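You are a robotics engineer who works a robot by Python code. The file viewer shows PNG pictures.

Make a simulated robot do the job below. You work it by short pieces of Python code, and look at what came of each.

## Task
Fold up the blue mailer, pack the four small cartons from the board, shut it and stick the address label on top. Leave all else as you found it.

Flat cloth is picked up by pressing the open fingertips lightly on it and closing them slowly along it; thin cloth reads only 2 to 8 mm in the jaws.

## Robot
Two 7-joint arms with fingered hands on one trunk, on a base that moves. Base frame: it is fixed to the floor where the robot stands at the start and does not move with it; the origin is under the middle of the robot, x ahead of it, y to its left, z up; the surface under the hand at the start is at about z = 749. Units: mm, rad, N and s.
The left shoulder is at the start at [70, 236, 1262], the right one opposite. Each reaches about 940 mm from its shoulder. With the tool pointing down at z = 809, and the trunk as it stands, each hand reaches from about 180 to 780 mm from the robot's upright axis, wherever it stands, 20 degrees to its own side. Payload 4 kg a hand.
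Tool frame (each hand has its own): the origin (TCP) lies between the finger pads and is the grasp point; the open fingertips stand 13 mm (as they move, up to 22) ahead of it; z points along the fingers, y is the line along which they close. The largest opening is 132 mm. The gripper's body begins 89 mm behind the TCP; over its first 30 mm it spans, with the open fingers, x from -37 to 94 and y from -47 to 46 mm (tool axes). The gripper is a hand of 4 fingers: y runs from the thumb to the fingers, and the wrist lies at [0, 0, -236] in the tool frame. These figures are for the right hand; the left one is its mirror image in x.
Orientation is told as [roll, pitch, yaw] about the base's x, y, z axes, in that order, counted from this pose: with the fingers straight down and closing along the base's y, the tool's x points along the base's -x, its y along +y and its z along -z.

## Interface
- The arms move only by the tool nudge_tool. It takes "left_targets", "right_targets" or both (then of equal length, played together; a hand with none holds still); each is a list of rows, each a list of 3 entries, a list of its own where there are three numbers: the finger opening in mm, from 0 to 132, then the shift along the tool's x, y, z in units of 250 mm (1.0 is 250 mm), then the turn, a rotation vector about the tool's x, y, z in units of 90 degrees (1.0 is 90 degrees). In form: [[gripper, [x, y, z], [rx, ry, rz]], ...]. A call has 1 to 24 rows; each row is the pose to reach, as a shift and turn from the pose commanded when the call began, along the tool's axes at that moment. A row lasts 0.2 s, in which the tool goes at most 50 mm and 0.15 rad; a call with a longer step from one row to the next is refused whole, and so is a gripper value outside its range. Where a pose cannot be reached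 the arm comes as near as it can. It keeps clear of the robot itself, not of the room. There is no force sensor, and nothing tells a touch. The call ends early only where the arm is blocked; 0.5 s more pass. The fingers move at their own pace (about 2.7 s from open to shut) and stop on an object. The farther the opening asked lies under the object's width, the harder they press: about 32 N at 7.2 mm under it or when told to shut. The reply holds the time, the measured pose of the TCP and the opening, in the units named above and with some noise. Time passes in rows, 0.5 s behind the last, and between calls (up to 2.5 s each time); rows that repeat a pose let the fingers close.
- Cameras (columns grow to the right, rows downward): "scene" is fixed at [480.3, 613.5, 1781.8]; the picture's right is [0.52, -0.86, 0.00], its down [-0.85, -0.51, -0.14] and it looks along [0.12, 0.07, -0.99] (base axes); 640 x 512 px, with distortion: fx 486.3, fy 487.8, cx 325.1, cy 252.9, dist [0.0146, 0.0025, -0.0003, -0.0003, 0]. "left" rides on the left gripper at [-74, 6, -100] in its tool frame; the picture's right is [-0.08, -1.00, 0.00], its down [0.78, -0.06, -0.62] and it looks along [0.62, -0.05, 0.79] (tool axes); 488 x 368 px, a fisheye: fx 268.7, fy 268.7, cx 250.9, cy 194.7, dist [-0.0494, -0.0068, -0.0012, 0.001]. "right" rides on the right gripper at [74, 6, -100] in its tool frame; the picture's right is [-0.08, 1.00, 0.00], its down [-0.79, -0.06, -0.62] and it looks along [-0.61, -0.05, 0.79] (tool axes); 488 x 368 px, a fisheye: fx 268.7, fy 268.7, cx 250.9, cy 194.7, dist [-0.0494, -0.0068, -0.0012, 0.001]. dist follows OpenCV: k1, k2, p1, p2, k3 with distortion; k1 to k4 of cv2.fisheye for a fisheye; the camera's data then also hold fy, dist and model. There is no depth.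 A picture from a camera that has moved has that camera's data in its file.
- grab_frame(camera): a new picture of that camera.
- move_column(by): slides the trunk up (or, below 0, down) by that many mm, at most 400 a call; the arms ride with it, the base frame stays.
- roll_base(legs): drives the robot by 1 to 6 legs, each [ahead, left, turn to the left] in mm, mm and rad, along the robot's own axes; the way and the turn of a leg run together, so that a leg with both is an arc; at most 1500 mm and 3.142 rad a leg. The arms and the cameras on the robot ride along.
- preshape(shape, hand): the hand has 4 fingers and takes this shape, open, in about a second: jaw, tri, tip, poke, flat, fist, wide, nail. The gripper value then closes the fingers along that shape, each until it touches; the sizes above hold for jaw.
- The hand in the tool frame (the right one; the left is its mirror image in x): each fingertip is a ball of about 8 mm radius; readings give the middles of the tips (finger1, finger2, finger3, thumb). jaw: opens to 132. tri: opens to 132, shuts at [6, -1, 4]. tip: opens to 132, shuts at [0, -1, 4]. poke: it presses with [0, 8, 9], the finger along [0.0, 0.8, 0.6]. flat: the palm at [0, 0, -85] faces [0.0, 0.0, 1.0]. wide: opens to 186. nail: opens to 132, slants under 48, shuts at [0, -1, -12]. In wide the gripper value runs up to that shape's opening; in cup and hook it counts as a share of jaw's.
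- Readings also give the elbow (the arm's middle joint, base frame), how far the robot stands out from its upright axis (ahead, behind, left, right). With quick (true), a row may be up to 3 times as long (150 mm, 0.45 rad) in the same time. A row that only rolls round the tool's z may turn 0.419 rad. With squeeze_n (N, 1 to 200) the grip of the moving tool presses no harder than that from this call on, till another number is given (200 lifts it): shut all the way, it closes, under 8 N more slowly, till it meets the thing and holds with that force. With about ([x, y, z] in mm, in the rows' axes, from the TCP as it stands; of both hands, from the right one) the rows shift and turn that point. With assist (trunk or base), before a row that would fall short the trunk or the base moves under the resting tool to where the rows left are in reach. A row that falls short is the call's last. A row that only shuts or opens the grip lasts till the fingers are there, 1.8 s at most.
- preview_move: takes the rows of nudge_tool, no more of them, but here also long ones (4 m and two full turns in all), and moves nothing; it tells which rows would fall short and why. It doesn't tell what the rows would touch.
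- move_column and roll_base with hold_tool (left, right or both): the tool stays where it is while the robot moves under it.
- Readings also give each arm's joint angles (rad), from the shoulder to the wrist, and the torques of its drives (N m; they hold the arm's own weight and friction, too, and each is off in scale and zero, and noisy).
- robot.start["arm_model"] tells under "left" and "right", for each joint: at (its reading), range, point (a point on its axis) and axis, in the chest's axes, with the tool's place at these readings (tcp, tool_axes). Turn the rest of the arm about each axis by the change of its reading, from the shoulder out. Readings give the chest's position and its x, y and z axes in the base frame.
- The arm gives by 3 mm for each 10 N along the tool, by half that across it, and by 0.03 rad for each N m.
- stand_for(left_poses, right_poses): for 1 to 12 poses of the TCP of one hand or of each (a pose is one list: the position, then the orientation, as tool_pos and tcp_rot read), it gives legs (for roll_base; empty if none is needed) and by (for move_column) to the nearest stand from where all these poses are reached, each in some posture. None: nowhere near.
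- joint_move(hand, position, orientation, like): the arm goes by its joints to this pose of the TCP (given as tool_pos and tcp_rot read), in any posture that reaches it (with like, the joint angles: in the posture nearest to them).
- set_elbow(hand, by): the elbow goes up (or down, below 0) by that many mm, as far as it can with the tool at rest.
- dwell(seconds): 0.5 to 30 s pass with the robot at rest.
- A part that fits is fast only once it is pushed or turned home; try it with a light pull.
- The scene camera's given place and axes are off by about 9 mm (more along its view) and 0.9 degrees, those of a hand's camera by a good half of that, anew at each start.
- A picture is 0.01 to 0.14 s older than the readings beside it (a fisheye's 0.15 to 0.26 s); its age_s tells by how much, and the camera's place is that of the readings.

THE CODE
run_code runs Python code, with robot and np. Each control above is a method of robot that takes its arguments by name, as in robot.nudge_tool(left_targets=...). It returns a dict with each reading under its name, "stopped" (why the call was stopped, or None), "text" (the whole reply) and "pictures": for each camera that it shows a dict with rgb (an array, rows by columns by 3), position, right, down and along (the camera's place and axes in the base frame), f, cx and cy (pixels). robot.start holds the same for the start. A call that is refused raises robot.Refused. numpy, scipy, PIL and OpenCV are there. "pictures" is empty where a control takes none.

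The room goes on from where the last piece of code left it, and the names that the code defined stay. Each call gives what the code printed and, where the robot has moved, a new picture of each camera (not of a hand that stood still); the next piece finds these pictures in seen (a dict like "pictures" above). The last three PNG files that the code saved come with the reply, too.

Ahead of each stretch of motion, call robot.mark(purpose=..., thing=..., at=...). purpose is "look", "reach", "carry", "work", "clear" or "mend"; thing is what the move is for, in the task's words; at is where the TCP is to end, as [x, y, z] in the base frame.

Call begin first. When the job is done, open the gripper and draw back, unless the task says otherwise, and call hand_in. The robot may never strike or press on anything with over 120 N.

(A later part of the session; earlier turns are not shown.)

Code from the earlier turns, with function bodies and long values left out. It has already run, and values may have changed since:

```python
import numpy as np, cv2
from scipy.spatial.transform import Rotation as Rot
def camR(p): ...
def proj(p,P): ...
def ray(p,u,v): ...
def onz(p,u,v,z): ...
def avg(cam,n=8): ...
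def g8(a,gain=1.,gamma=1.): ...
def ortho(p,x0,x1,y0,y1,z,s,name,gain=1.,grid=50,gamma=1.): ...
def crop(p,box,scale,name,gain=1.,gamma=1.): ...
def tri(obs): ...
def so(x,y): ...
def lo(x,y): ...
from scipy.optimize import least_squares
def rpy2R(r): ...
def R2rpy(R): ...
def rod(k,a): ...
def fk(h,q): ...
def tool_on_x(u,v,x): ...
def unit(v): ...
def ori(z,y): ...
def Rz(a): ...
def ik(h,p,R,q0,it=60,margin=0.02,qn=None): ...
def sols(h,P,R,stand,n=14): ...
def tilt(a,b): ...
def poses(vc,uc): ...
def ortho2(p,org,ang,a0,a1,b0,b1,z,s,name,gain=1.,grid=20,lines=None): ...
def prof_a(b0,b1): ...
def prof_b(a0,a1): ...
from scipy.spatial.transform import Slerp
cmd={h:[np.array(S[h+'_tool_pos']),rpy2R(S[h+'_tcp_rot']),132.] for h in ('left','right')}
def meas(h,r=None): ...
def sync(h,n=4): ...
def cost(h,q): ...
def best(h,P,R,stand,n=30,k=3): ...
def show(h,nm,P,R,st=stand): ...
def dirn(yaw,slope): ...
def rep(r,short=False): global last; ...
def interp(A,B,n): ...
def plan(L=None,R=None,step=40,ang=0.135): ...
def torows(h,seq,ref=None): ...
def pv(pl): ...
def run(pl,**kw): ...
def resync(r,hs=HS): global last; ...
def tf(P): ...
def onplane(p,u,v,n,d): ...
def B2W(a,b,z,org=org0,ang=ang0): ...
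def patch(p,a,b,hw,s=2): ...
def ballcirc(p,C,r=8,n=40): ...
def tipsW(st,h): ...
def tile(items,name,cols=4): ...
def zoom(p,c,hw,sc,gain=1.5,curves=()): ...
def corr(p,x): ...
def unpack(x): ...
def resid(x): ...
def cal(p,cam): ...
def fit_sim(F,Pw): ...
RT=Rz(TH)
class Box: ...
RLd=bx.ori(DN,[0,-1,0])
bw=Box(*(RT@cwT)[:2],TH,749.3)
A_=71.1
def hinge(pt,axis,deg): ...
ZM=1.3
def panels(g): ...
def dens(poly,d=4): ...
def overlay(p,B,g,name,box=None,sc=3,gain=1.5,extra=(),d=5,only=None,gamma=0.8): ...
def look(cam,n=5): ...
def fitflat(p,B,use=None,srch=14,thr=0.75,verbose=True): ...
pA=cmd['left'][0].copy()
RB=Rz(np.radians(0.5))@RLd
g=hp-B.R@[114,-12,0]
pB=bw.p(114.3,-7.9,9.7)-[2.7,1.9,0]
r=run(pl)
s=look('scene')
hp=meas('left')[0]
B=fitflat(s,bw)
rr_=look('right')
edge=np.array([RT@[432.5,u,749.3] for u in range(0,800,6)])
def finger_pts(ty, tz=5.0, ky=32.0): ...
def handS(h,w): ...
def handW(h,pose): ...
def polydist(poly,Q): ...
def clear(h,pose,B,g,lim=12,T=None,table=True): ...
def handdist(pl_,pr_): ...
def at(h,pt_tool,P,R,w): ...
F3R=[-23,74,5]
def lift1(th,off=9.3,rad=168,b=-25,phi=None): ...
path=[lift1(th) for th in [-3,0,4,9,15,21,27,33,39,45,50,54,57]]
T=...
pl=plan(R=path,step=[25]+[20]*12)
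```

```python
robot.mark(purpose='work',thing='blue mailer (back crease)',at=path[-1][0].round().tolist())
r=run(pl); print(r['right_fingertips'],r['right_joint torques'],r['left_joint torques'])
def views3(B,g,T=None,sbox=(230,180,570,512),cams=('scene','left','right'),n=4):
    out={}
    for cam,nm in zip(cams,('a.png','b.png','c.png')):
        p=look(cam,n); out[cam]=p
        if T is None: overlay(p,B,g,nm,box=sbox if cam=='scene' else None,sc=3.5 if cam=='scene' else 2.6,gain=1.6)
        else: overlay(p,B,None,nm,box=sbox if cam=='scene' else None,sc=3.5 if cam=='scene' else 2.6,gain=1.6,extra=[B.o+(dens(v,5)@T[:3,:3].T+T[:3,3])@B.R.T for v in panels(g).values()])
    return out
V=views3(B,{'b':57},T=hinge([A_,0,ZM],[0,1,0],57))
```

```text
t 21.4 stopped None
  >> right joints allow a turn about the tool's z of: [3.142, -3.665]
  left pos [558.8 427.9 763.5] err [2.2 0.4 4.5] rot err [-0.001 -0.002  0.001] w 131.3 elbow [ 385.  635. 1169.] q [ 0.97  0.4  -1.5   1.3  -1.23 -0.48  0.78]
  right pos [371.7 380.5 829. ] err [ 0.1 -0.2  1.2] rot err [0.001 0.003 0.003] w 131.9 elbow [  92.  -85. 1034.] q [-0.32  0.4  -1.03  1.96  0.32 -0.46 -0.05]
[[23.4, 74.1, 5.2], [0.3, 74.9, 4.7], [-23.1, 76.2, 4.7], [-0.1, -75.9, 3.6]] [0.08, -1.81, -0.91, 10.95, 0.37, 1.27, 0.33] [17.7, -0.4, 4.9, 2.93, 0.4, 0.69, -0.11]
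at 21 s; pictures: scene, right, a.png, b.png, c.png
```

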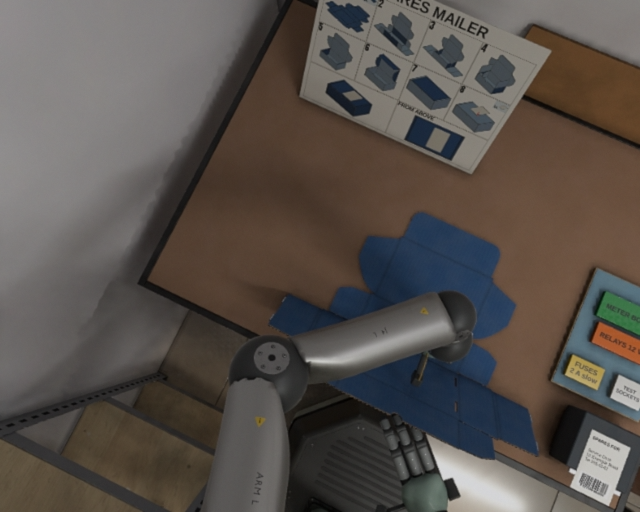

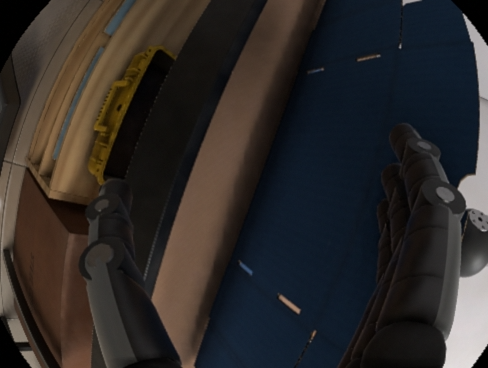

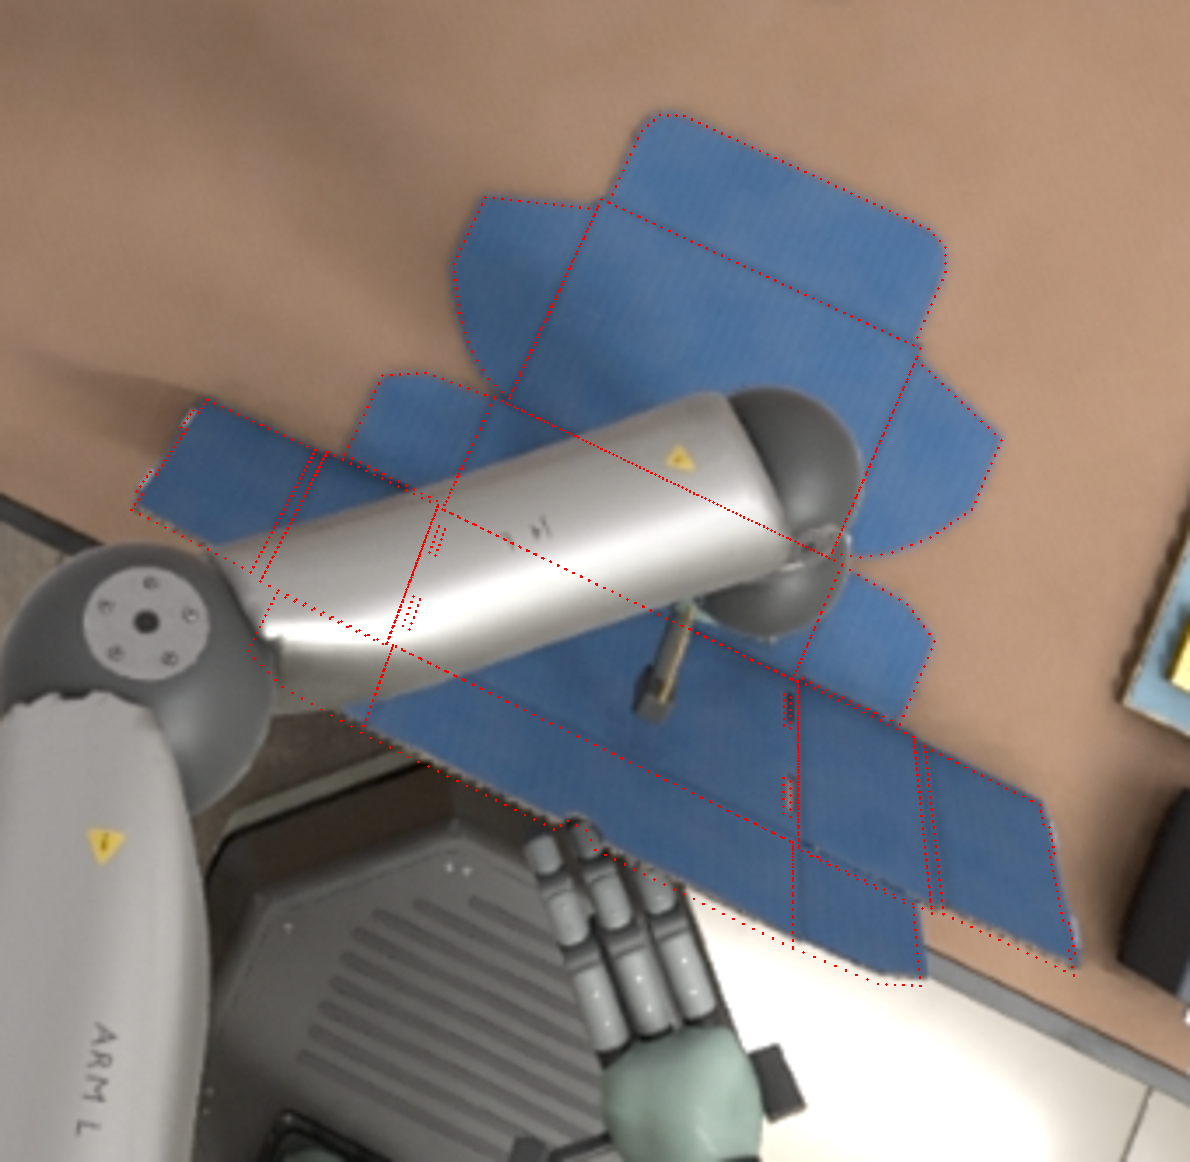

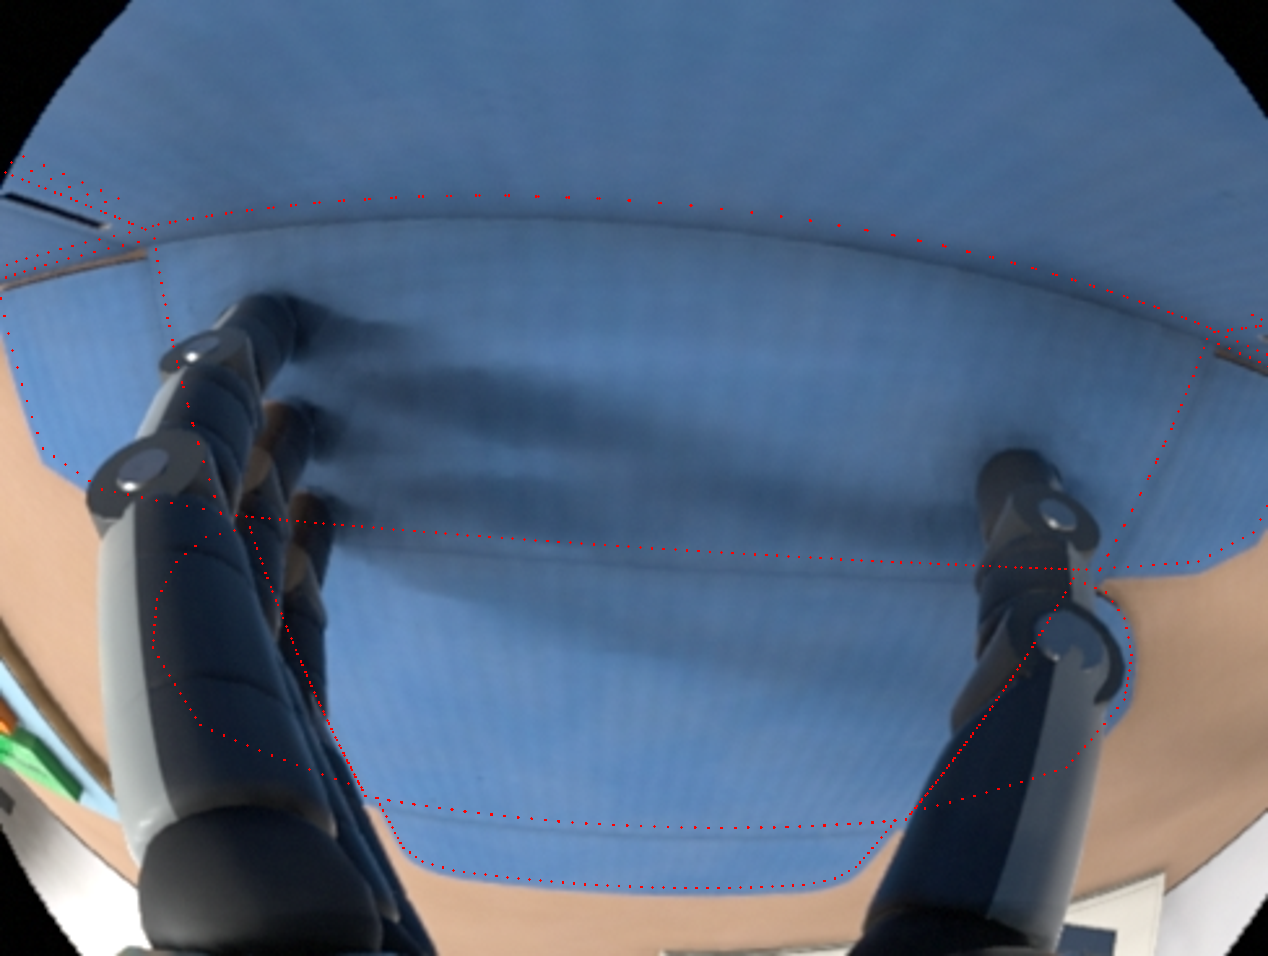

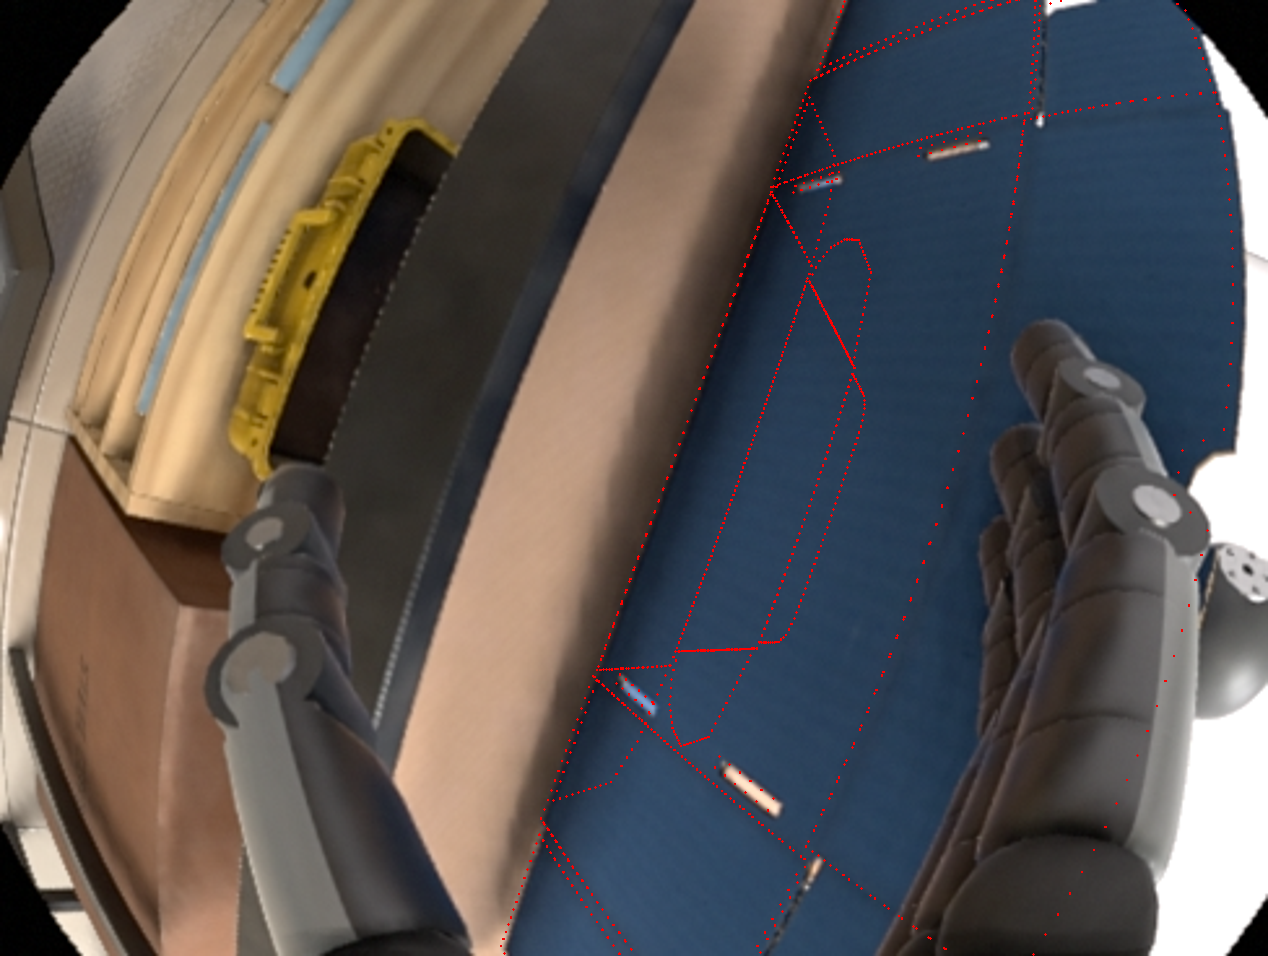

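```python
def front(th,B_=None,rad=48,b=-25,off=9.3,phi=None,w=132):
    B_=B_ or B; t=np.radians(th); R=B_.ori(dirn(45,10+0.3*max(th,0) if phi is None else phi),[0,0,1])
    c=np.array([-A_,b,ZM])+rad*np.array([-np.cos(t),0,np.sin(t)])+off*np.array([-np.sin(t),0,-np.cos(t)])
    return at('right',[-23,w/2+8,5],B_.p(c),R,w)
robot.mark(purpose='reach',thing='blue mailer (front wall)',at=front(-12)[0].round().tolist())
pl=plan(R=[lift1(48),lift1(38,rad=172),lift1(24,rad=180),lift1(10,rad=188),front(-12)],step=[20,22,25,30,30]); r=run(pl)
V=views3(B,{'b':35},T=hinge([A_,0,ZM],[0,1,0],35),cams=('scene','right'))
```

```text
t 23.9 stopped None
  >> right joints allow a turn about the tool's z of: [3.316, -1.571]
  left pos [558.5 427.7 763.6] err [1.9 0.2 4.6] rot err [-0.002 -0.002  0.001] w 131.5 elbow [ 387.  634. 1166.] q [ 0.97  0.4  -1.5   1.3  -1.23 -0.48  0.78]
  right pos [301.7 395.1 659.2] err [-0.1  0.9 -0.3] rot err [ 0.003 -0.002  0.001] w 131.8 elbow [ 102.   49. 1010.] q [-0.24  0.01 -1.    0.73  0.35  0.83  0.1 ]
at 24 s; pictures: scene, right, a.png, b.png
```

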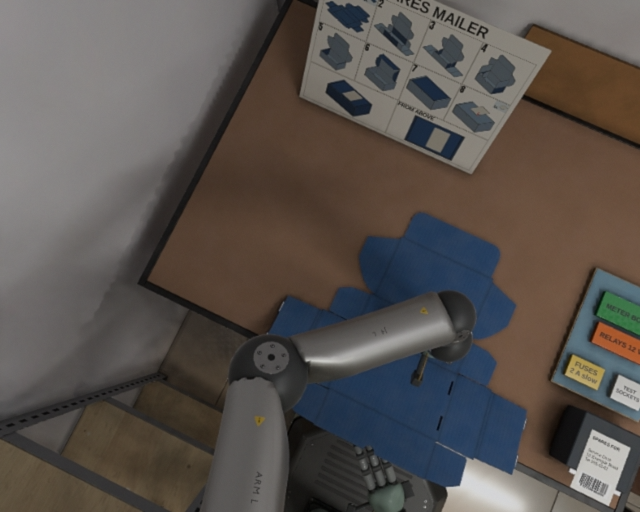

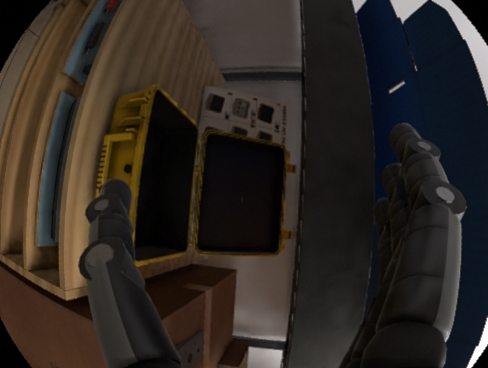

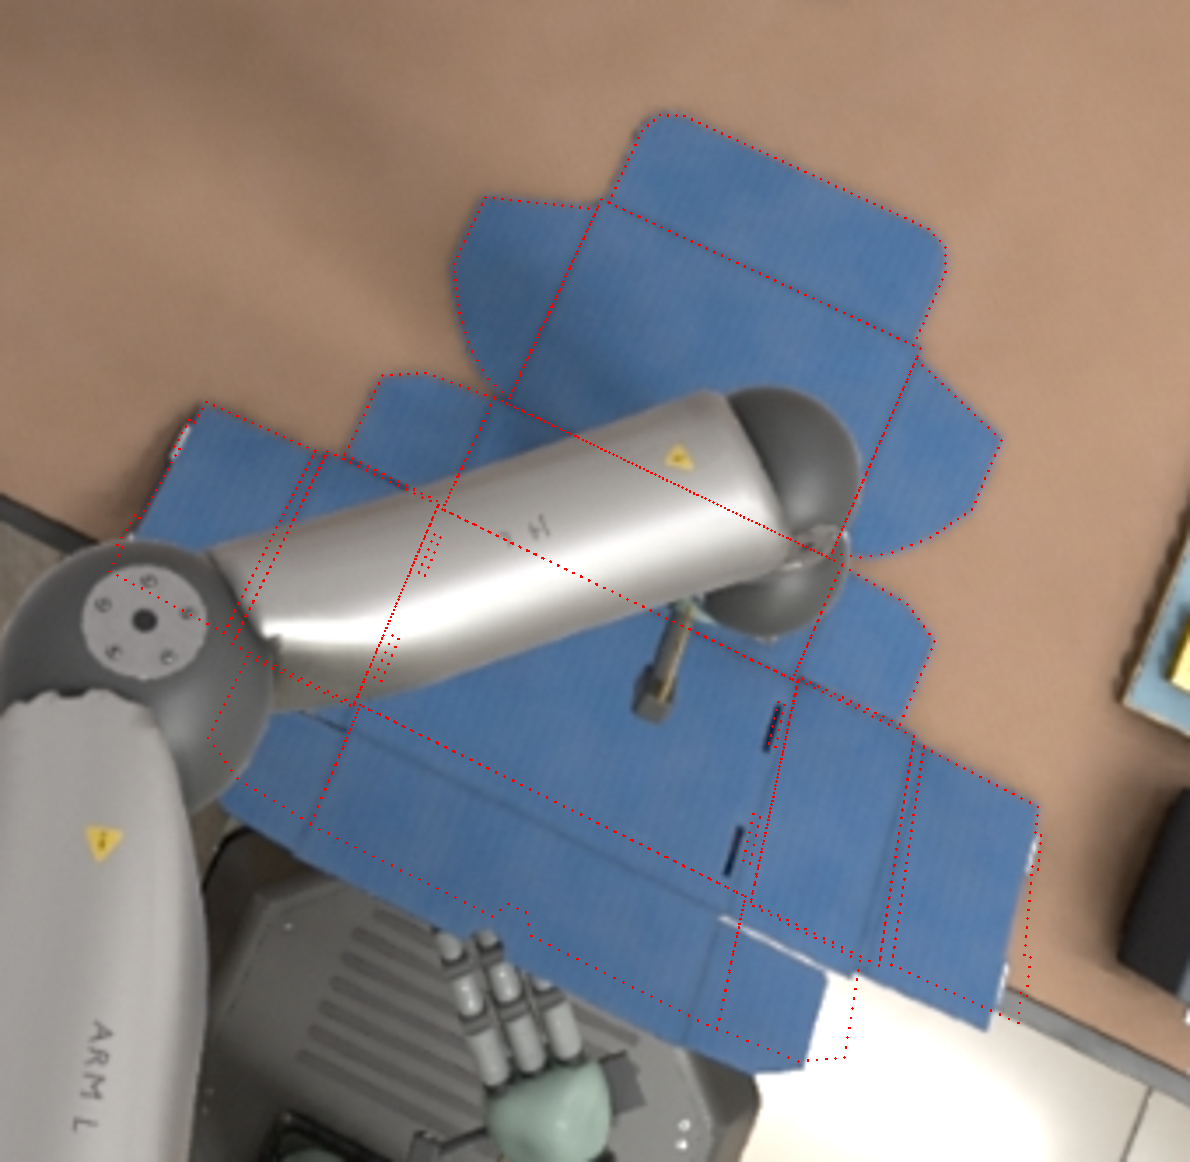

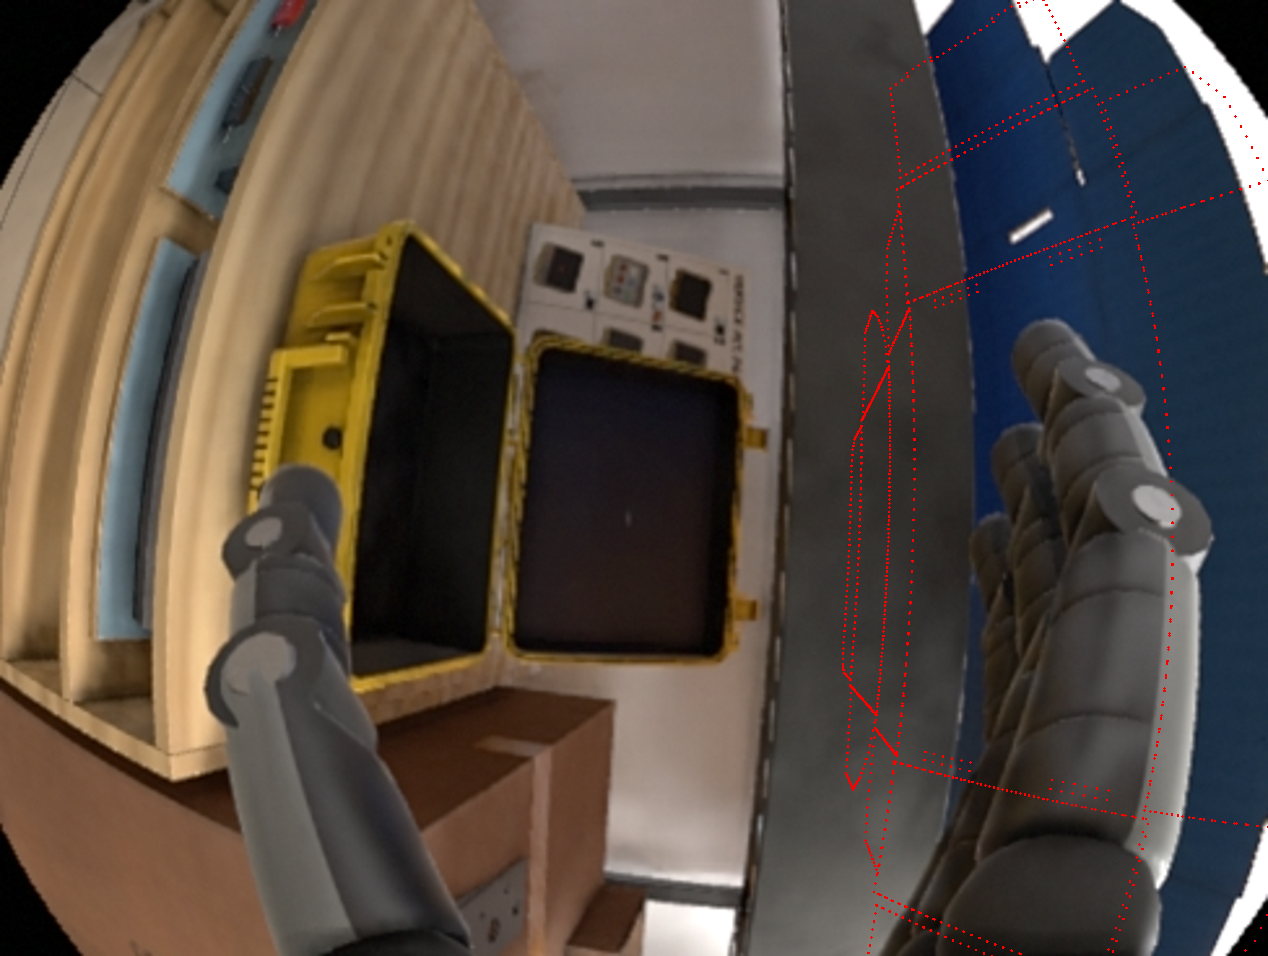

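```python
def pxs(x,y,box=(230,180),sc=3.5): return (x/sc+box[0]-.5,y/sc+box[1]-.5)
def pxh(x,y,sc=2.6): return (x/sc-.5,y/sc-.5)
def f_(x):
    T=hinge([A_,0,ZM],[0,1,0],x[0]); P=panels({'b':x[0],'f':x[1]}); W=lambda v:B.p(T[:3,:3]@v+T[:3,3])
    res=[]
    for cam,v,uv in [('scene',P['iR'][-1],pxs(989,1029)),('scene',P['efR'][2],pxs(803,1070)),('scene',P['efR'][3],pxs(757,1073)),('scene',P['slot1R'].mean(0),pxs(734,851)),('right',P['slot1L'].mean(0),pxh(1031,226)),('right',P['efL'][2],pxh(1118,2))]:
        res+=list(proj(V[cam],W(v))[0]-uv)
    return res
so=least_squares(f_,[15,0]); print(so.x,np.round(so.fun,1))
```

```text
[19.22954798  3.16405583] [-1.9  1.4 -0.2  0.6 -0.3  1.  -0.9  0.2  0.6  1.   0.1  0.3]
at 24 s; pictures: none, as the robot has not moved
```

```python
B.o+=B.R@[1.0,0,0]
def Ra(d): return rod(np.array([1.,0,0]),np.radians(d))
def Rb(d): return rod(np.array([0,1.,0]),np.radians(d))
def leanL(slope,c,w=132,yaw=0):
    R=ori(dirn(0,slope),[0,-1,0]); f1=np.array([-22.5,w/2+8,5]); th=np.array([0,-w/2-10,4])
    d=R@(f1-th); R=Rz(np.radians(yaw))@Ra(-np.degrees(np.arctan2(-d[2],-d[1])))@R
    return at('left',(f1+th)/2,B.p(c),B.R@R,w)
def onbase(th,rad=99,off=9.0,b=5):
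    t=np.radians(th); return np.array([A_,b,ZM])+rad*np.array([-np.cos(t),0,np.sin(t)])+off*np.array([np.sin(t),0,np.cos(t)])
Lp=[(cmd['left'][0]+[-3,0,22],cmd['left'][1],132),leanL(82,[45,0,52]),leanL(70,onbase(20,off=16)),leanL(62,onbase(12)),leanL(55,onbase(4)),leanL(50,onbase(0,off=4.5))]
for ps,th in zip(Lp,[19,19,19,12,4,0]):
    print(B.inv(ps[0]).round(),clear('left',ps,B,{'b':19},T=hinge([A_,0,ZM],[0,1,0],th),lim=20))
n,C,r_=handW('left',Lp[-1]); print([(a,B.inv(c).round(1)) for a,c in zip(n,C) if 'tip' in a])
print('lid 128',clear('left',Lp[-1],B,{'b':128},lim=20))
THR=[0,-76,4]
def Rback(yaw=80,slope=24,roll=12):
    R=ori(dirn(yaw,slope),[1,0,0]); return B.R@R@Rz(np.radians(-roll))
Rk=Rback(); print((B.R.T@Rk).round(2))
pre=at('right',THR,B.p(165,-215,55),Rk,132)
sl=Slerp([0,1],Rot.from_matrix([cmd['right'][1],Rk]))
Rp=[(B.p(-175,-110,-80),sl(0.08).as_matrix(),132),(B.p(-170,-190,-25),sl(0.25).as_matrix(),132),(B.p(-125,-250,70),sl(0.5).as_matrix(),132),(B.p(0,-260,125),sl(0.75).as_matrix(),132),(B.p(140,-250,115),sl(0.95).as_matrix(),132),pre]
print(B.inv(cmd['right'][0]).round(),B.inv(pre[0]).round())
pl=plan(L=Lp,R=Rp,step=42)
for i in range(0,len(pl['left'])): print(i,clear('right',pl['right'][i],B,{'b':19},T=hinge([A_,0,ZM],[0,1,0],19),lim=20),'|',clear('right',pl['right'][i],B,{'b':19},lim=20),handdist(pl['left'][i],pl['right'][i]))
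pv(pl)
```

```text
[108. -10.  32.] f3tip/b:16 f2tip/b:16 f1tip/b:16 thtip/b:17 f1tip/table:19 f2tip/table:19 f3tip/table:19
[56. -1. 58.] 
[-7.  4. 58.] f1tip/base:5 f1/base:10 thtip/base:12 th/base:17 f2tip/base:19
[-16.   5.  40.] f1tip/base:-3 thtip/base:2 f1/base:2 th/base:7 f2tip/base:12 f2/base:17 f1/f:20
[-20.   5.  27.] f1tip/base:-1 thtip/base:0 f1/base:4 th/base:6 f1tip/table:9 thtip/table:9 f2tip/base:13
[-22.   5.  17.] f1tip/base:-5 thtip/base:-5 f1tip/table:-3 thtip/table:-2 f1/base:-0 th/base:0 f1/table:2
[('f1tip', array([-36.6, -70.4,   5.5])), ('f2tip', array([-19. , -68.9,  20.2])), ('f3tip', array([ -1.3, -67.4,  34.9])), ('thtip', array([-19.6,  80.4,   5.8]))]
lid 128 f1tip/base:-5 thtip/base:-5 f1tip/table:-3 thtip/table:-2 f1/base:-0 th/base:0 f1/table:2
[[-0.21  0.97  0.16]
 [ 0.43 -0.06  0.9 ]
 [ 0.88  0.25 -0.41]]
[-146.  -21.  -90.] [ 238. -223.   76.]
0  | f2/f:7 f2tip/f:7 f3/f:7 f3tip/f:8 f1tip/f:10 f1/f:13 ('cam', 'f3tip', 185)
1  | f2tip/f:4 f3/f:5 f3tip/f:5 f2/f:6 f3/efR:8 f1tip/f:13 f1/f:17 ('cam', 'f3tip', 200)
2  | f3/efR:3 f3tip/efR:3 f3tip/f:3 f3/f:4 f2tip/f:5 f2/f:9 f2/efR:12 ('f1tip', 'f3tip', 214)
3  | f3/efR:-6 f3tip/efR:-6 f2tip/efR:-1 f2/efR:3 f2tip/f:5 f2/f:12 f1tip/f:13 ('f1tip', 'f3tip', 197)
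4  | f3tip/efR:9 f3/efR:9 f2tip/efR:14 f2/efR:15 ('f1tip', 'f3tip', 186)
5  |  ('f1tip', 'f3tip', 183)
6 f1tip/efR:11 f2tip/efR:14 f1/efR:17 f2/efR:19 |  ('f1', 'f2tip', 168)
7  |  ('f1', 'f1tip', 160)
8  |  ('f1', 'f1tip', 170)
9  |  ('f2', 'f1tip', 173)
10  |  ('f3', 'f1tip', 177)
11  |  ('f1', 'thtip', 176)
12  |  ('f1', 'thtip', 175)
13  |  ('f2tip', 'thtip', 171)
14  |  ('f3tip', 'thtip', 167)
15  |  ('f3tip', 'thtip', 168)
16  |  ('f3tip', 'thtip', 176)
17  |  ('f3tip', 'thtip', 181)
18  |  ('f3tip', 'thtip', 192)
19  |  ('f3tip', 'thtip', 207)
20 rows; every row is in reach
left fingertips at the last pose, as now bent (base frame): [[416.0, 355.0, 753.0], [433.0, 358.0, 768.0], [451.0, 361.0, 782.0], [420.0, 507.0, 754.0]]
right fingertips at the last pose, as now bent (base frame): [[768.0, 245.0, 863.0], [774.0, 235.0, 843.0], [780.0, 226.0, 823.0], [629.0, 230.0, 806.0]]
at 24 s; pictures: scene
```

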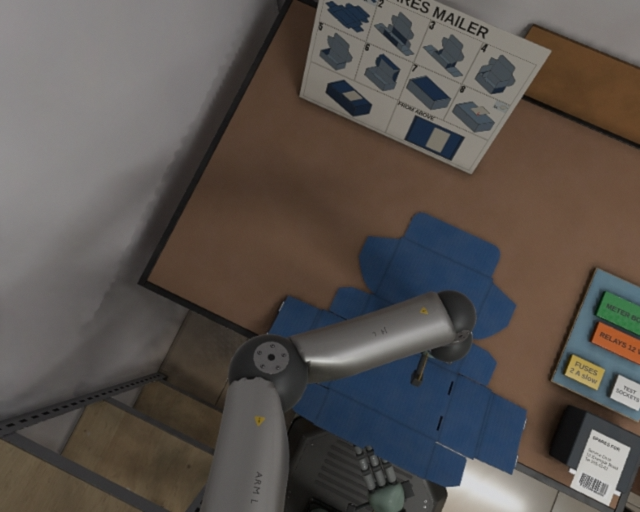

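```python
Rk=Rback(roll=9); pre=at('right',THR,B.p(165,-215,50),Rk,132)
sl=Slerp([0,1],Rot.from_matrix([cmd['right'][1],Rk]))
Rp=[(B.p(-190,-85,-92),sl(0.04).as_matrix(),132),(B.p(-200,-185,-35),sl(0.22).as_matrix(),132),(B.p(-150,-255,75),sl(0.5).as_matrix(),132),(B.p(-5,-265,125),sl(0.75).as_matrix(),132),(B.p(140,-250,110),sl(0.95).as_matrix(),132),pre]
pl=plan(L=Lp,R=Rp,step=42)
for i in range(0,len(pl['left'])):
    a=clear('right',pl['right'][i],B,{'b':19},T=hinge([A_,0,ZM],[0,1,0],19),lim=15); b=clear('right',pl['right'][i],B,{'b':19},lim=15)
    if a or b: print(i,a[:50],'|',b[:50])
robot.mark(purpose='reach',thing='blue mailer (floor panel and back wall)',at=pre[0].round().tolist())
r=run(pl); print(r['left_fingertips'],r['left_joint torques'])
V=views3(B,{'b':19})
```

```text
0  | f3/f:12 f3tip/f:12 f2tip/f:13 f2/f:15
2  | f3tip/efR:4 f3tip/f:6 f3/efR:9 f3/f:13
3  | f3tip/efR:7 f3/efR:12
t 29.2 stopped None
  >> left joints allow a turn about the tool's z of: [2.793, -4.538]
  >> right joints allow a turn about the tool's z of: [1.745, -6.109]
  left pos [425.8 429.6 771.9] err [ 3.  -1.7  6.1] rot err [ 0.012 -0.001 -0.002] w 131.3 elbow [ 345.  680. 1149.] q [ 0.96  0.51 -2.57  1.94  1.07 -1.2  -0.14]
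  right pos [701.6 227.  818.1] err [-0.8  1.8  1.4] rot err [ 0.001 -0.     0.003] w 131.8 elbow [ 435.  -47. 1144.] q [ 0.84  0.4  -1.22  0.56 -0.83  0.8   1.52]
[[-23.3, 74.6, 4.9], [-0.1, 74.0, 5.7], [22.9, 74.5, 5.9], [0.3, -76.5, 3.4]] [4.96, 2.36, -1.26, 3.43, -1.28, -0.29, 0.28]
at 29 s; pictures: scene, right, left, a.png, b.png, c.png
```

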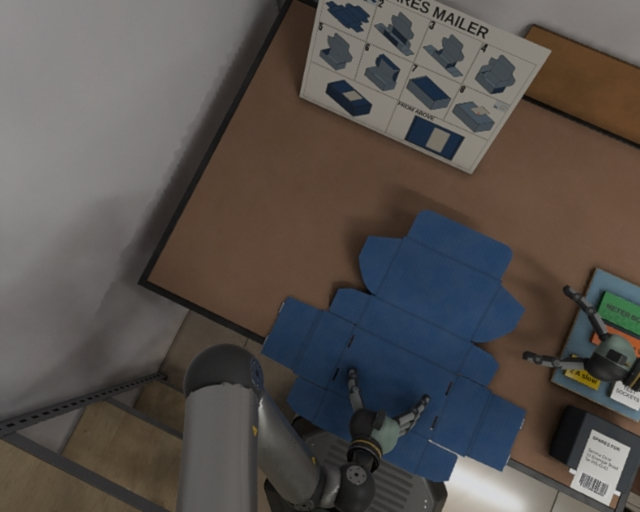

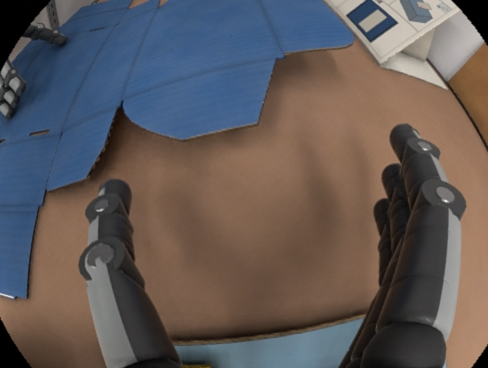

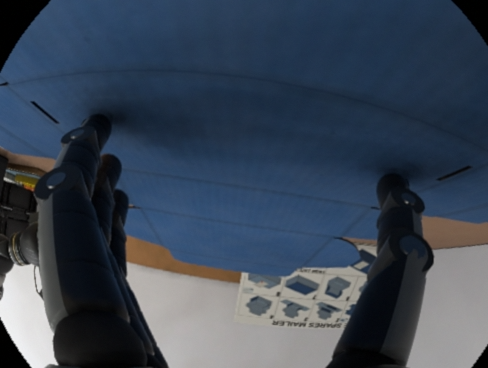

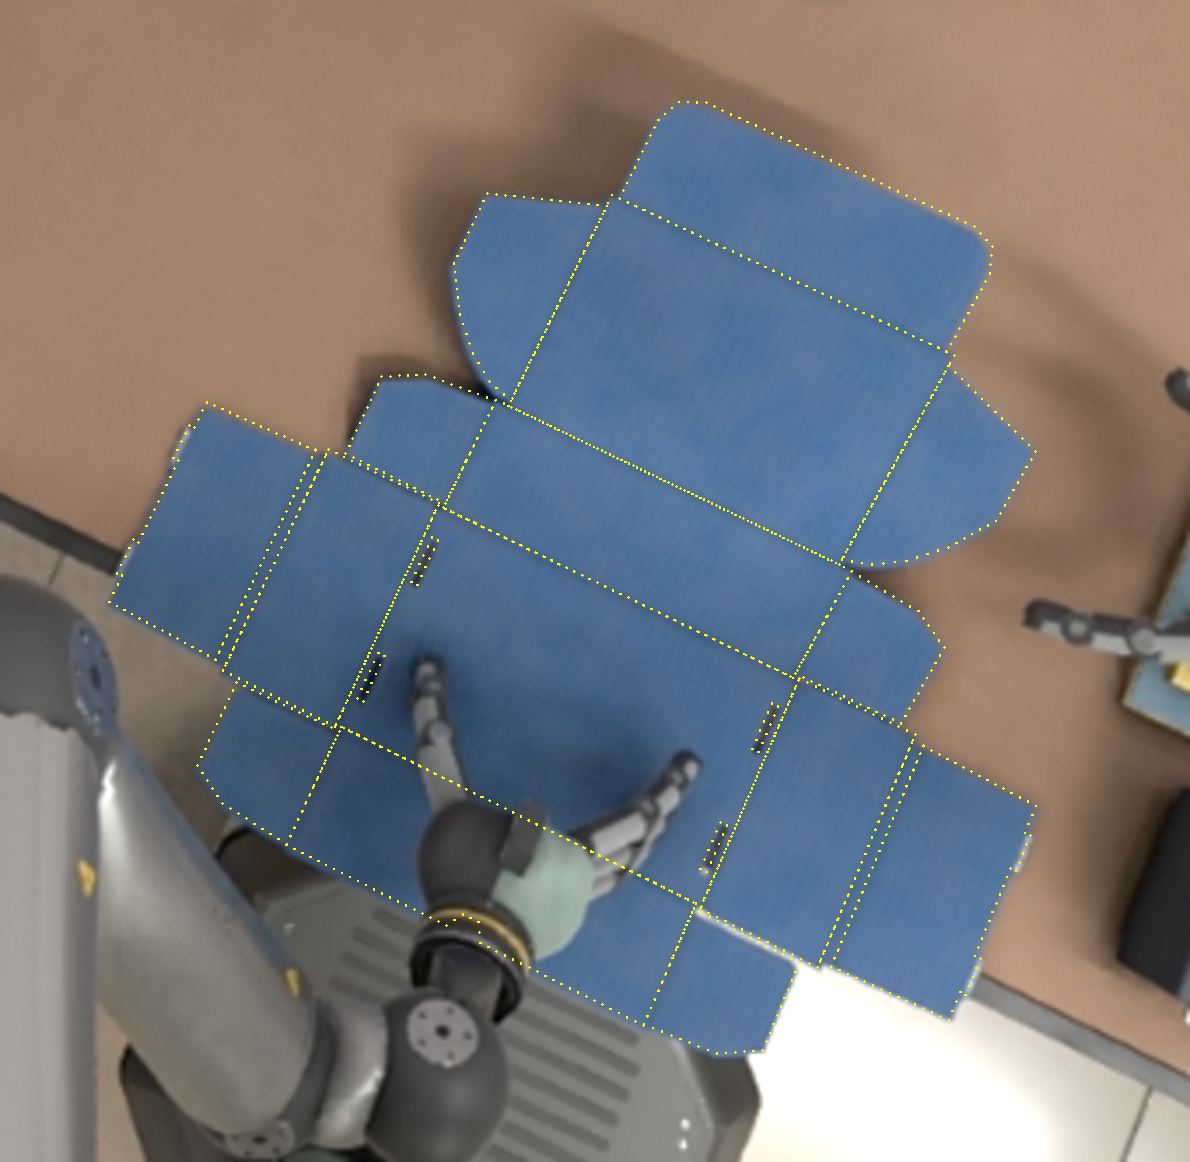

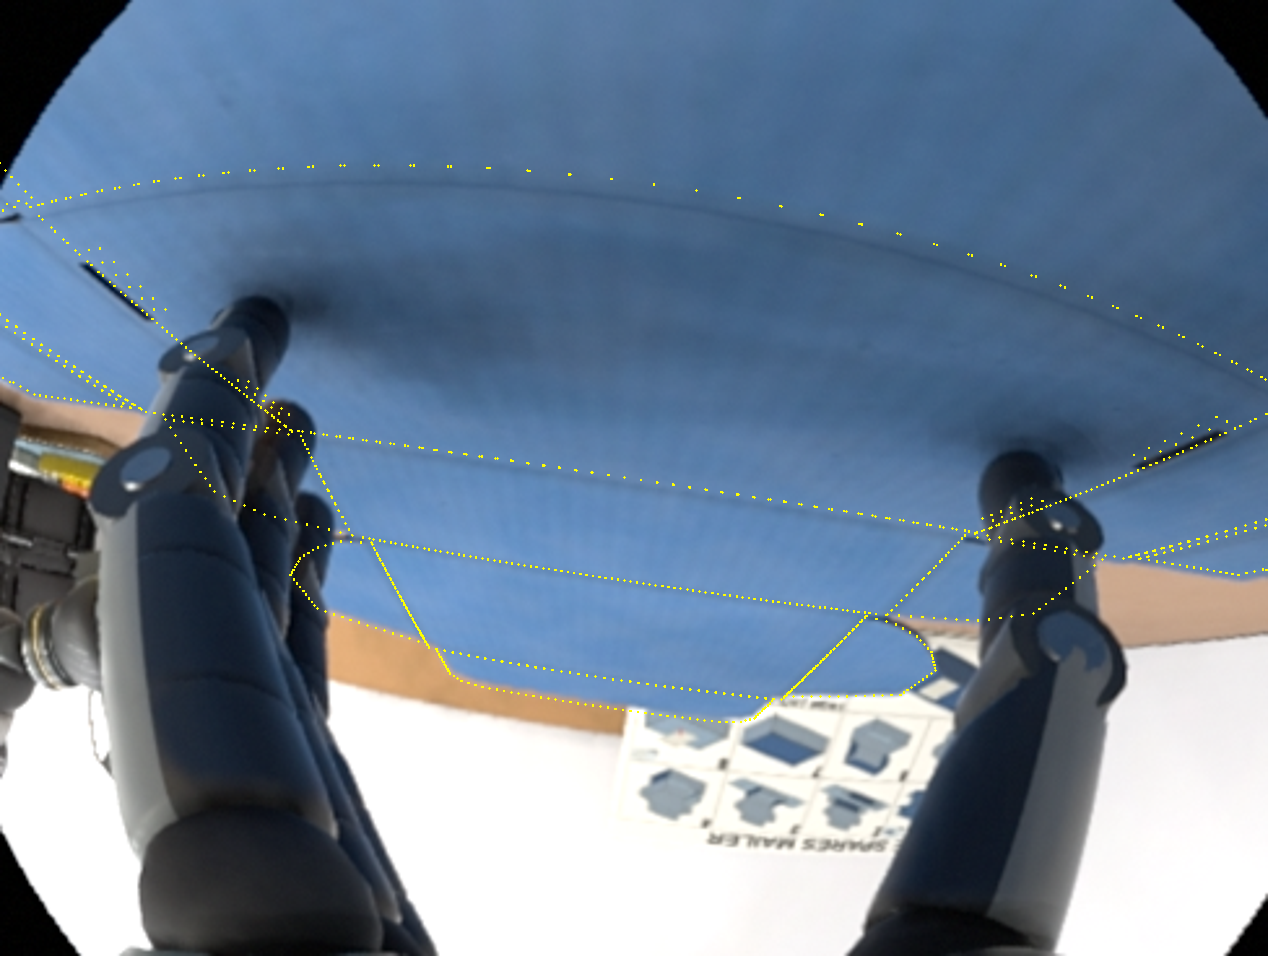

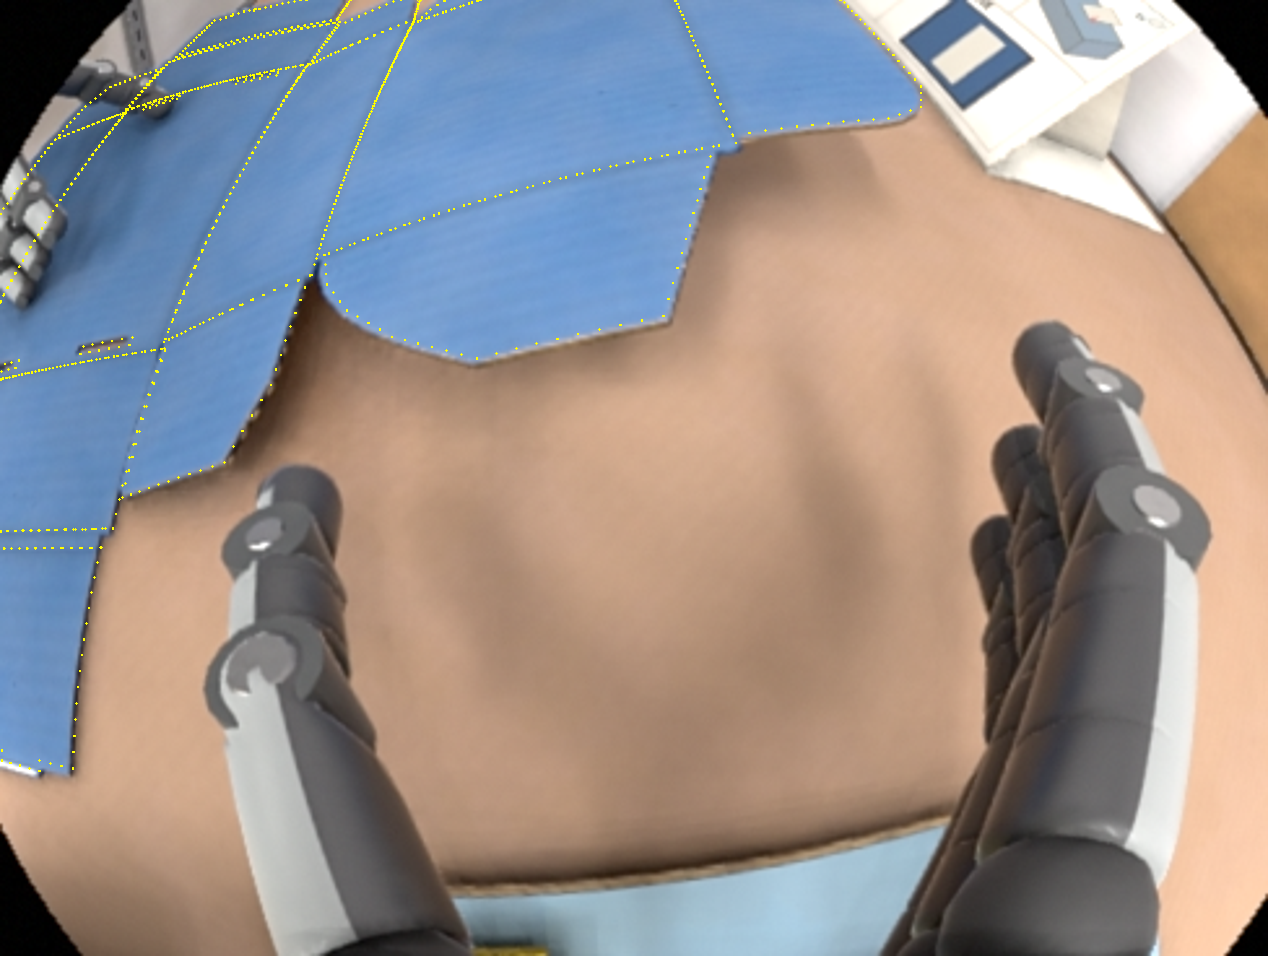

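```python
B.o-=B.R@[1.0,0,0]
def back(th,rho=77,b=-102,off=9.3,yaw=82,slope=22,roll=6,B_=None):
    B_=B_ or B; t=np.radians(th)
    c=np.array([A_,b,ZM])+rho*np.array([np.cos(t),0,np.sin(t)])+off*np.array([np.sin(t),0,-np.cos(t)])
    return at('right',THR,B_.p(c),Rback(yaw,slope,roll),132)
P1=at('right',THR,B.p(153,-165,20),Rback(78,23,9),132)
P2=at('right',THR,B.p(152,-128,13),Rback(78,23,9),132)
P3=at('right',THR,B.p(151,-108,13),Rback(78,23,9),132)
print(clear('right',P1,B,{'b':19},lim=8)); print(clear('right',P2,B,{'b':19},lim=8)); print(clear('right',P3,B,{'b':19},lim=8))
ths=[26,34,42,50,58,66,74,82,90,98,106,113,119,124]
arc=[back(t,rho=np.interp(t,[26,60],[80,74]),b=np.interp(t,[26,60],[-107,-100]),off=np.interp(t,[26,50],[14,9.3]),yaw=np.interp(t,[26,60,124],[80,86,82]),roll=np.interp(t,[26,50],[8,3])) for t in ths]
Lm=(*meas('left'),132)
for t,ps in zip(ths,arc): print(t,clear('right',ps,B,{'b':t},lim=5),handdist(Lm,ps))
print(clear('left',Lm,B,{'b':124},lim=30,table=False))
for g in (124,128,132):
    n,C,r_=handW('left',Lm); print(g,[round(float((polydist(panels({'b':g})[k],B.inv(C))-r_).min())) for k in ('b','l','t')])
pl=plan(R=[P1,P2,P3]+arc,step=[30,20,11]+[20]*len(arc)); pv(pl)
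```

```text
th/wR:4 th/ebR:5 thtip/table:5 thtip/wR:7 thtip/ebR:8 th/table:8
th/wR:-5 th/ebR:2 th/b:4 th/l:5 thtip/table:5 thtip/wR:6 thtip/l:6
26 th/wR:-6 th/ebR:4 th/l:4 th/b:4 thtip/wR:5 thtip/l:5 ('f3tip', 'thtip', 136)
34 th/wR:-7 th/l:2 th/b:3 th/ebR:3 thtip/l:3 thtip/wR:3 thtip/b:4 ('f3tip', 'thtip', 129)
42 th/wR:-7 th/l:0 th/b:1 thtip/l:2 th/ebR:2 thtip/b:2 thtip/wR:2 ('f3tip', 'thtip', 122)
50 th/wR:-6 th/l:-1 th/b:-0 thtip/l:0 thtip/b:0 th/ebR:1 thtip/wR:1 ('f3tip', 'thtip', 113)
58 th/wR:-4 th/l:-1 th/b:-0 thtip/b:-0 thtip/l:0 th/ebR:1 thtip/wR:2 ('f3tip', 'thtip', 106)
66 th/wR:-1 th/l:-0 thtip/b:-0 th/b:0 thtip/l:0 th/ebR:1 thtip/wR:3 ('f3tip', 'thtip', 98)
74 thtip/b:0 thtip/l:0 th/l:0 th/wR:0 th/b:0 th/ebR:2 thtip/wR:3 ('f3tip', 'thtip', 91)
82 thtip/b:0 thtip/l:0 th/l:0 th/wR:0 th/b:1 th/ebR:2 thtip/wR:3 ('f3tip', 'thtip', 83)
90 thtip/b:0 thtip/l:0 th/l:1 th/wR:1 th/b:1 thtip/wR:3 th/ebR:3 ('f3tip', 'thtip', 75)
98 thtip/b:0 thtip/l:0 th/l:1 th/wR:1 th/b:1 thtip/wR:3 th/ebR:3 ('f3tip', 'thtip', 66)
106 thtip/b:0 thtip/l:0 th/l:1 th/wR:1 th/b:2 thtip/wR:3 th/ebR:4 ('f3tip', 'thtip', 58)
113 thtip/b:0 thtip/l:0 th/l:2 th/wR:2 th/b:2 thtip/wR:3 th/ebR:4 ('f3tip', 'thtip', 50)
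119 thtip/b:0 thtip/l:0 th/l:2 th/b:2 th/wR:2 thtip/wR:3 th/ebR:4 ('f3tip', 'thtip', 43)
124 thtip/b:-0 thtip/l:0 th/l:2 th/b:2 th/wR:2 thtip/wR:3 th/ebR:4 ('f3tip', 'thtip', 38)
f1tip/base:-0 thtip/base:2 f1/base:5 th/base:7 f2tip/base:15 f2/base:20 f1/f:25
124 [27, 28, 40]
128 [22, 22, 20]
132 [17, 9, 3]
20 rows; every row is in reach
right fingertips at the last pose, as now bent (base frame): [[638.0, 341.0, 854.0], [640.0, 332.0, 833.0], [642.0, 324.0, 811.0], [491.0, 333.0, 818.0]]
at 29 s; pictures: scene
```

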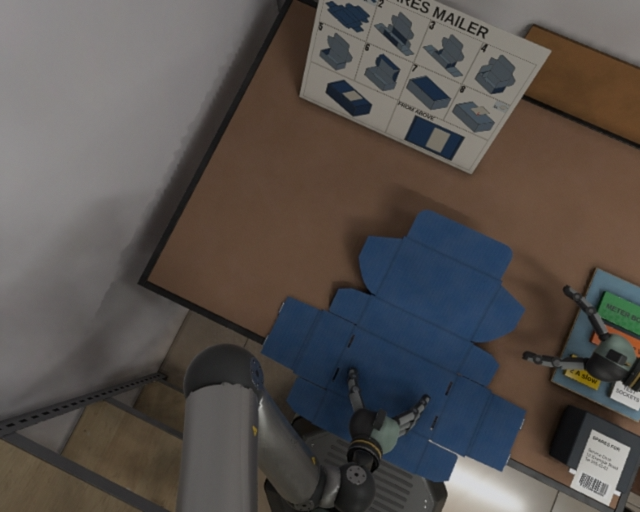

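```python
def mind(h,ps,g,pn,B_=None):
    B_=B_ or B; n,C,r_=handW(h,ps); P=panels(g); Q=B_.inv(C)
    return min(float((polydist(P[k],Q)-r_-1.3).min()) for k in pn)
arc=[]
for t in ths:
    if t<70:
        ps=back(t,rho=np.interp(t,[26,42,66],[74,70,70]),b=np.interp(t,[26,60],[-108,-102]),off=np.interp(t,[26,50],[13,9.3]),yaw=np.interp(t,[26,66],[74,84]),slope=21,roll=np.interp(t,[26,50],[8,3]))
    else: ps=back(t,rho=70,b=-100,yaw=84,slope=21,roll=3)
    arc.append(ps); print(t,clear('right',ps,B,{'b':t},lim=3))
Re=Rback(74,22,9)
ent=[at('right',THR,B.p(*c),Re,132) for c in [(150,-170,22),(149,-130,13),(148,-110,13)]]
for ps in ent: print(clear('right',ps,B,{'b':19},lim=6))
```

```text
26 th/ebR:-4 th/wR:-2 th/b:0
34 th/ebR:-4 th/wR:-2 th/b:-1 th/l:2 thtip/b:2 thtip/l:3
42 th/ebR:-4 th/b:-2 th/wR:-2 th/l:1 thtip/b:1 thtip/l:2
50 th/ebR:-3 th/b:-3 th/wR:-3 th/l:-1 thtip/b:0 thtip/l:1
58 th/wR:-3 th/b:-2 th/ebR:-2 th/l:-1 thtip/b:0 cam/wR:1 thtip/l:1
66 th/wR:-1 th/b:-1 th/ebR:-1 th/l:-0 thtip/b:0 thtip/l:1
74 th/b:-0 thtip/b:-0 th/l:0 th/ebR:0 th/wR:0 thtip/l:1
82 thtip/b:0 th/b:0 th/l:0 th/ebR:1 thtip/l:1 th/wR:1
90 thtip/b:0 th/b:1 th/l:1 thtip/l:1 th/ebR:2 th/wR:2
98 thtip/b:0 thtip/l:1 th/b:1 th/l:1 th/ebR:2 th/wR:2
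106 thtip/b:0 thtip/l:1 th/b:1 th/l:2 th/wR:3 th/ebR:3
113 thtip/b:-0 thtip/l:1 th/b:2 th/l:2
119 thtip/b:-0 thtip/l:1 th/b:2 th/l:2
124 thtip/b:-0 thtip/l:1 th/b:2 th/l:2

th/ebR:0 thtip/table:5 thtip/ebR:6
th/ebR:-2 th/wR:-2 th/b:2 thtip/b:5 thtip/wR:5 thtip/table:5 thtip/l:5
at 29 s; pictures: none, as the robot has not moved
```

```python
arc=[]
for t in ths:
    ps=back(t,rho=np.interp(t,[26,42,66,82],[75,72,72,70]),b=np.interp(t,[26,66,90],[-108,-106,-100]),off=np.interp(t,[26,50,66],[13.5,11,9.3]),yaw=np.interp(t,[26,66,90],[74,76,84]),slope=np.interp(t,[26,50,90],[21,18,20]),roll=np.interp(t,[26,50],[8,3]))
    arc.append(ps); n,C,r_=handW('right',ps); k=[i for i,a in enumerate(n) if a=='cam']
    print(t,clear('right',ps,B,{'b':t},lim=1),'cam',round(min(float((polydist(panels({'b':t+d})['wR'],B.inv(C[k]))-r_[k]).min()) for d in (-4,0,4,8))))
robot.mark(purpose='work',thing='blue mailer (back wall)',at=arc[-1][0].round().tolist())
pl=plan(R=ent+arc,step=[30,20,11]+[20]*len(arc)); r=run(pl); print(r['right_fingertips'],r['right_joint torques'])
V=views3(B,{'b':124})
```

```text
26 th/ebR:-3 th/wR:-2 th/b:1 cam 41
34 th/ebR:-3 th/wR:-2 th/b:0 cam 25
42 th/ebR:-3 th/wR:-1 th/b:0 cam 11
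50 th/ebR:-2 th/wR:-1 th/b:-0 cam 8
58 th/ebR:-2 th/wR:-2 th/b:-1 thtip/b:1 cam 9
66 th/wR:-2 th/ebR:-2 th/b:-1 thtip/b:0 thtip/l:0 th/l:1 cam 9
74 th/ebR:-1 th/wR:-1 th/b:-1 thtip/b:-0 th/l:0 thtip/l:1 cam 11
82 thtip/b:-0 th/b:0 th/ebR:0 th/l:0 cam 26
90 thtip/b:0 th/b:1 th/l:1 cam 45
98 thtip/b:0 cam 61
106 thtip/b:-0 cam 75
113 thtip/b:0 cam 86
119 thtip/b:0 cam 95
124 thtip/b:-0 cam 101
t 33.9 stopped None
  >> right joints allow a turn about the tool's z of: [1.745, -5.76]
  left pos [425.4 429.6 771.9] err [ 2.6 -1.7  6.1] rot err [ 0.013  0.002 -0.003] w 131.1 elbow [ 346.  682. 1155.] q [ 0.96  0.52 -2.57  1.94  1.06 -1.2  -0.14]
  right pos [569.9 330.3 822.4] err [1.7 1.2 0.9] rot err [ 0.005 -0.003 -0.003] w 131.3 elbow [ 339.  -83. 1069.] q [ 0.43  0.46 -0.86  1.2  -0.81  0.37  1.65]
[[23.4, 74.1, 5.2], [0.3, 74.9, 4.7], [-22.1, 74.2, 4.9], [0.5, -75.9, 3.1]] [11.84, 2.81, 2.95, 6.94, -0.42, 0.82, 0.26]
at 34 s; pictures: scene, right, a.png, b.png, c.png
```

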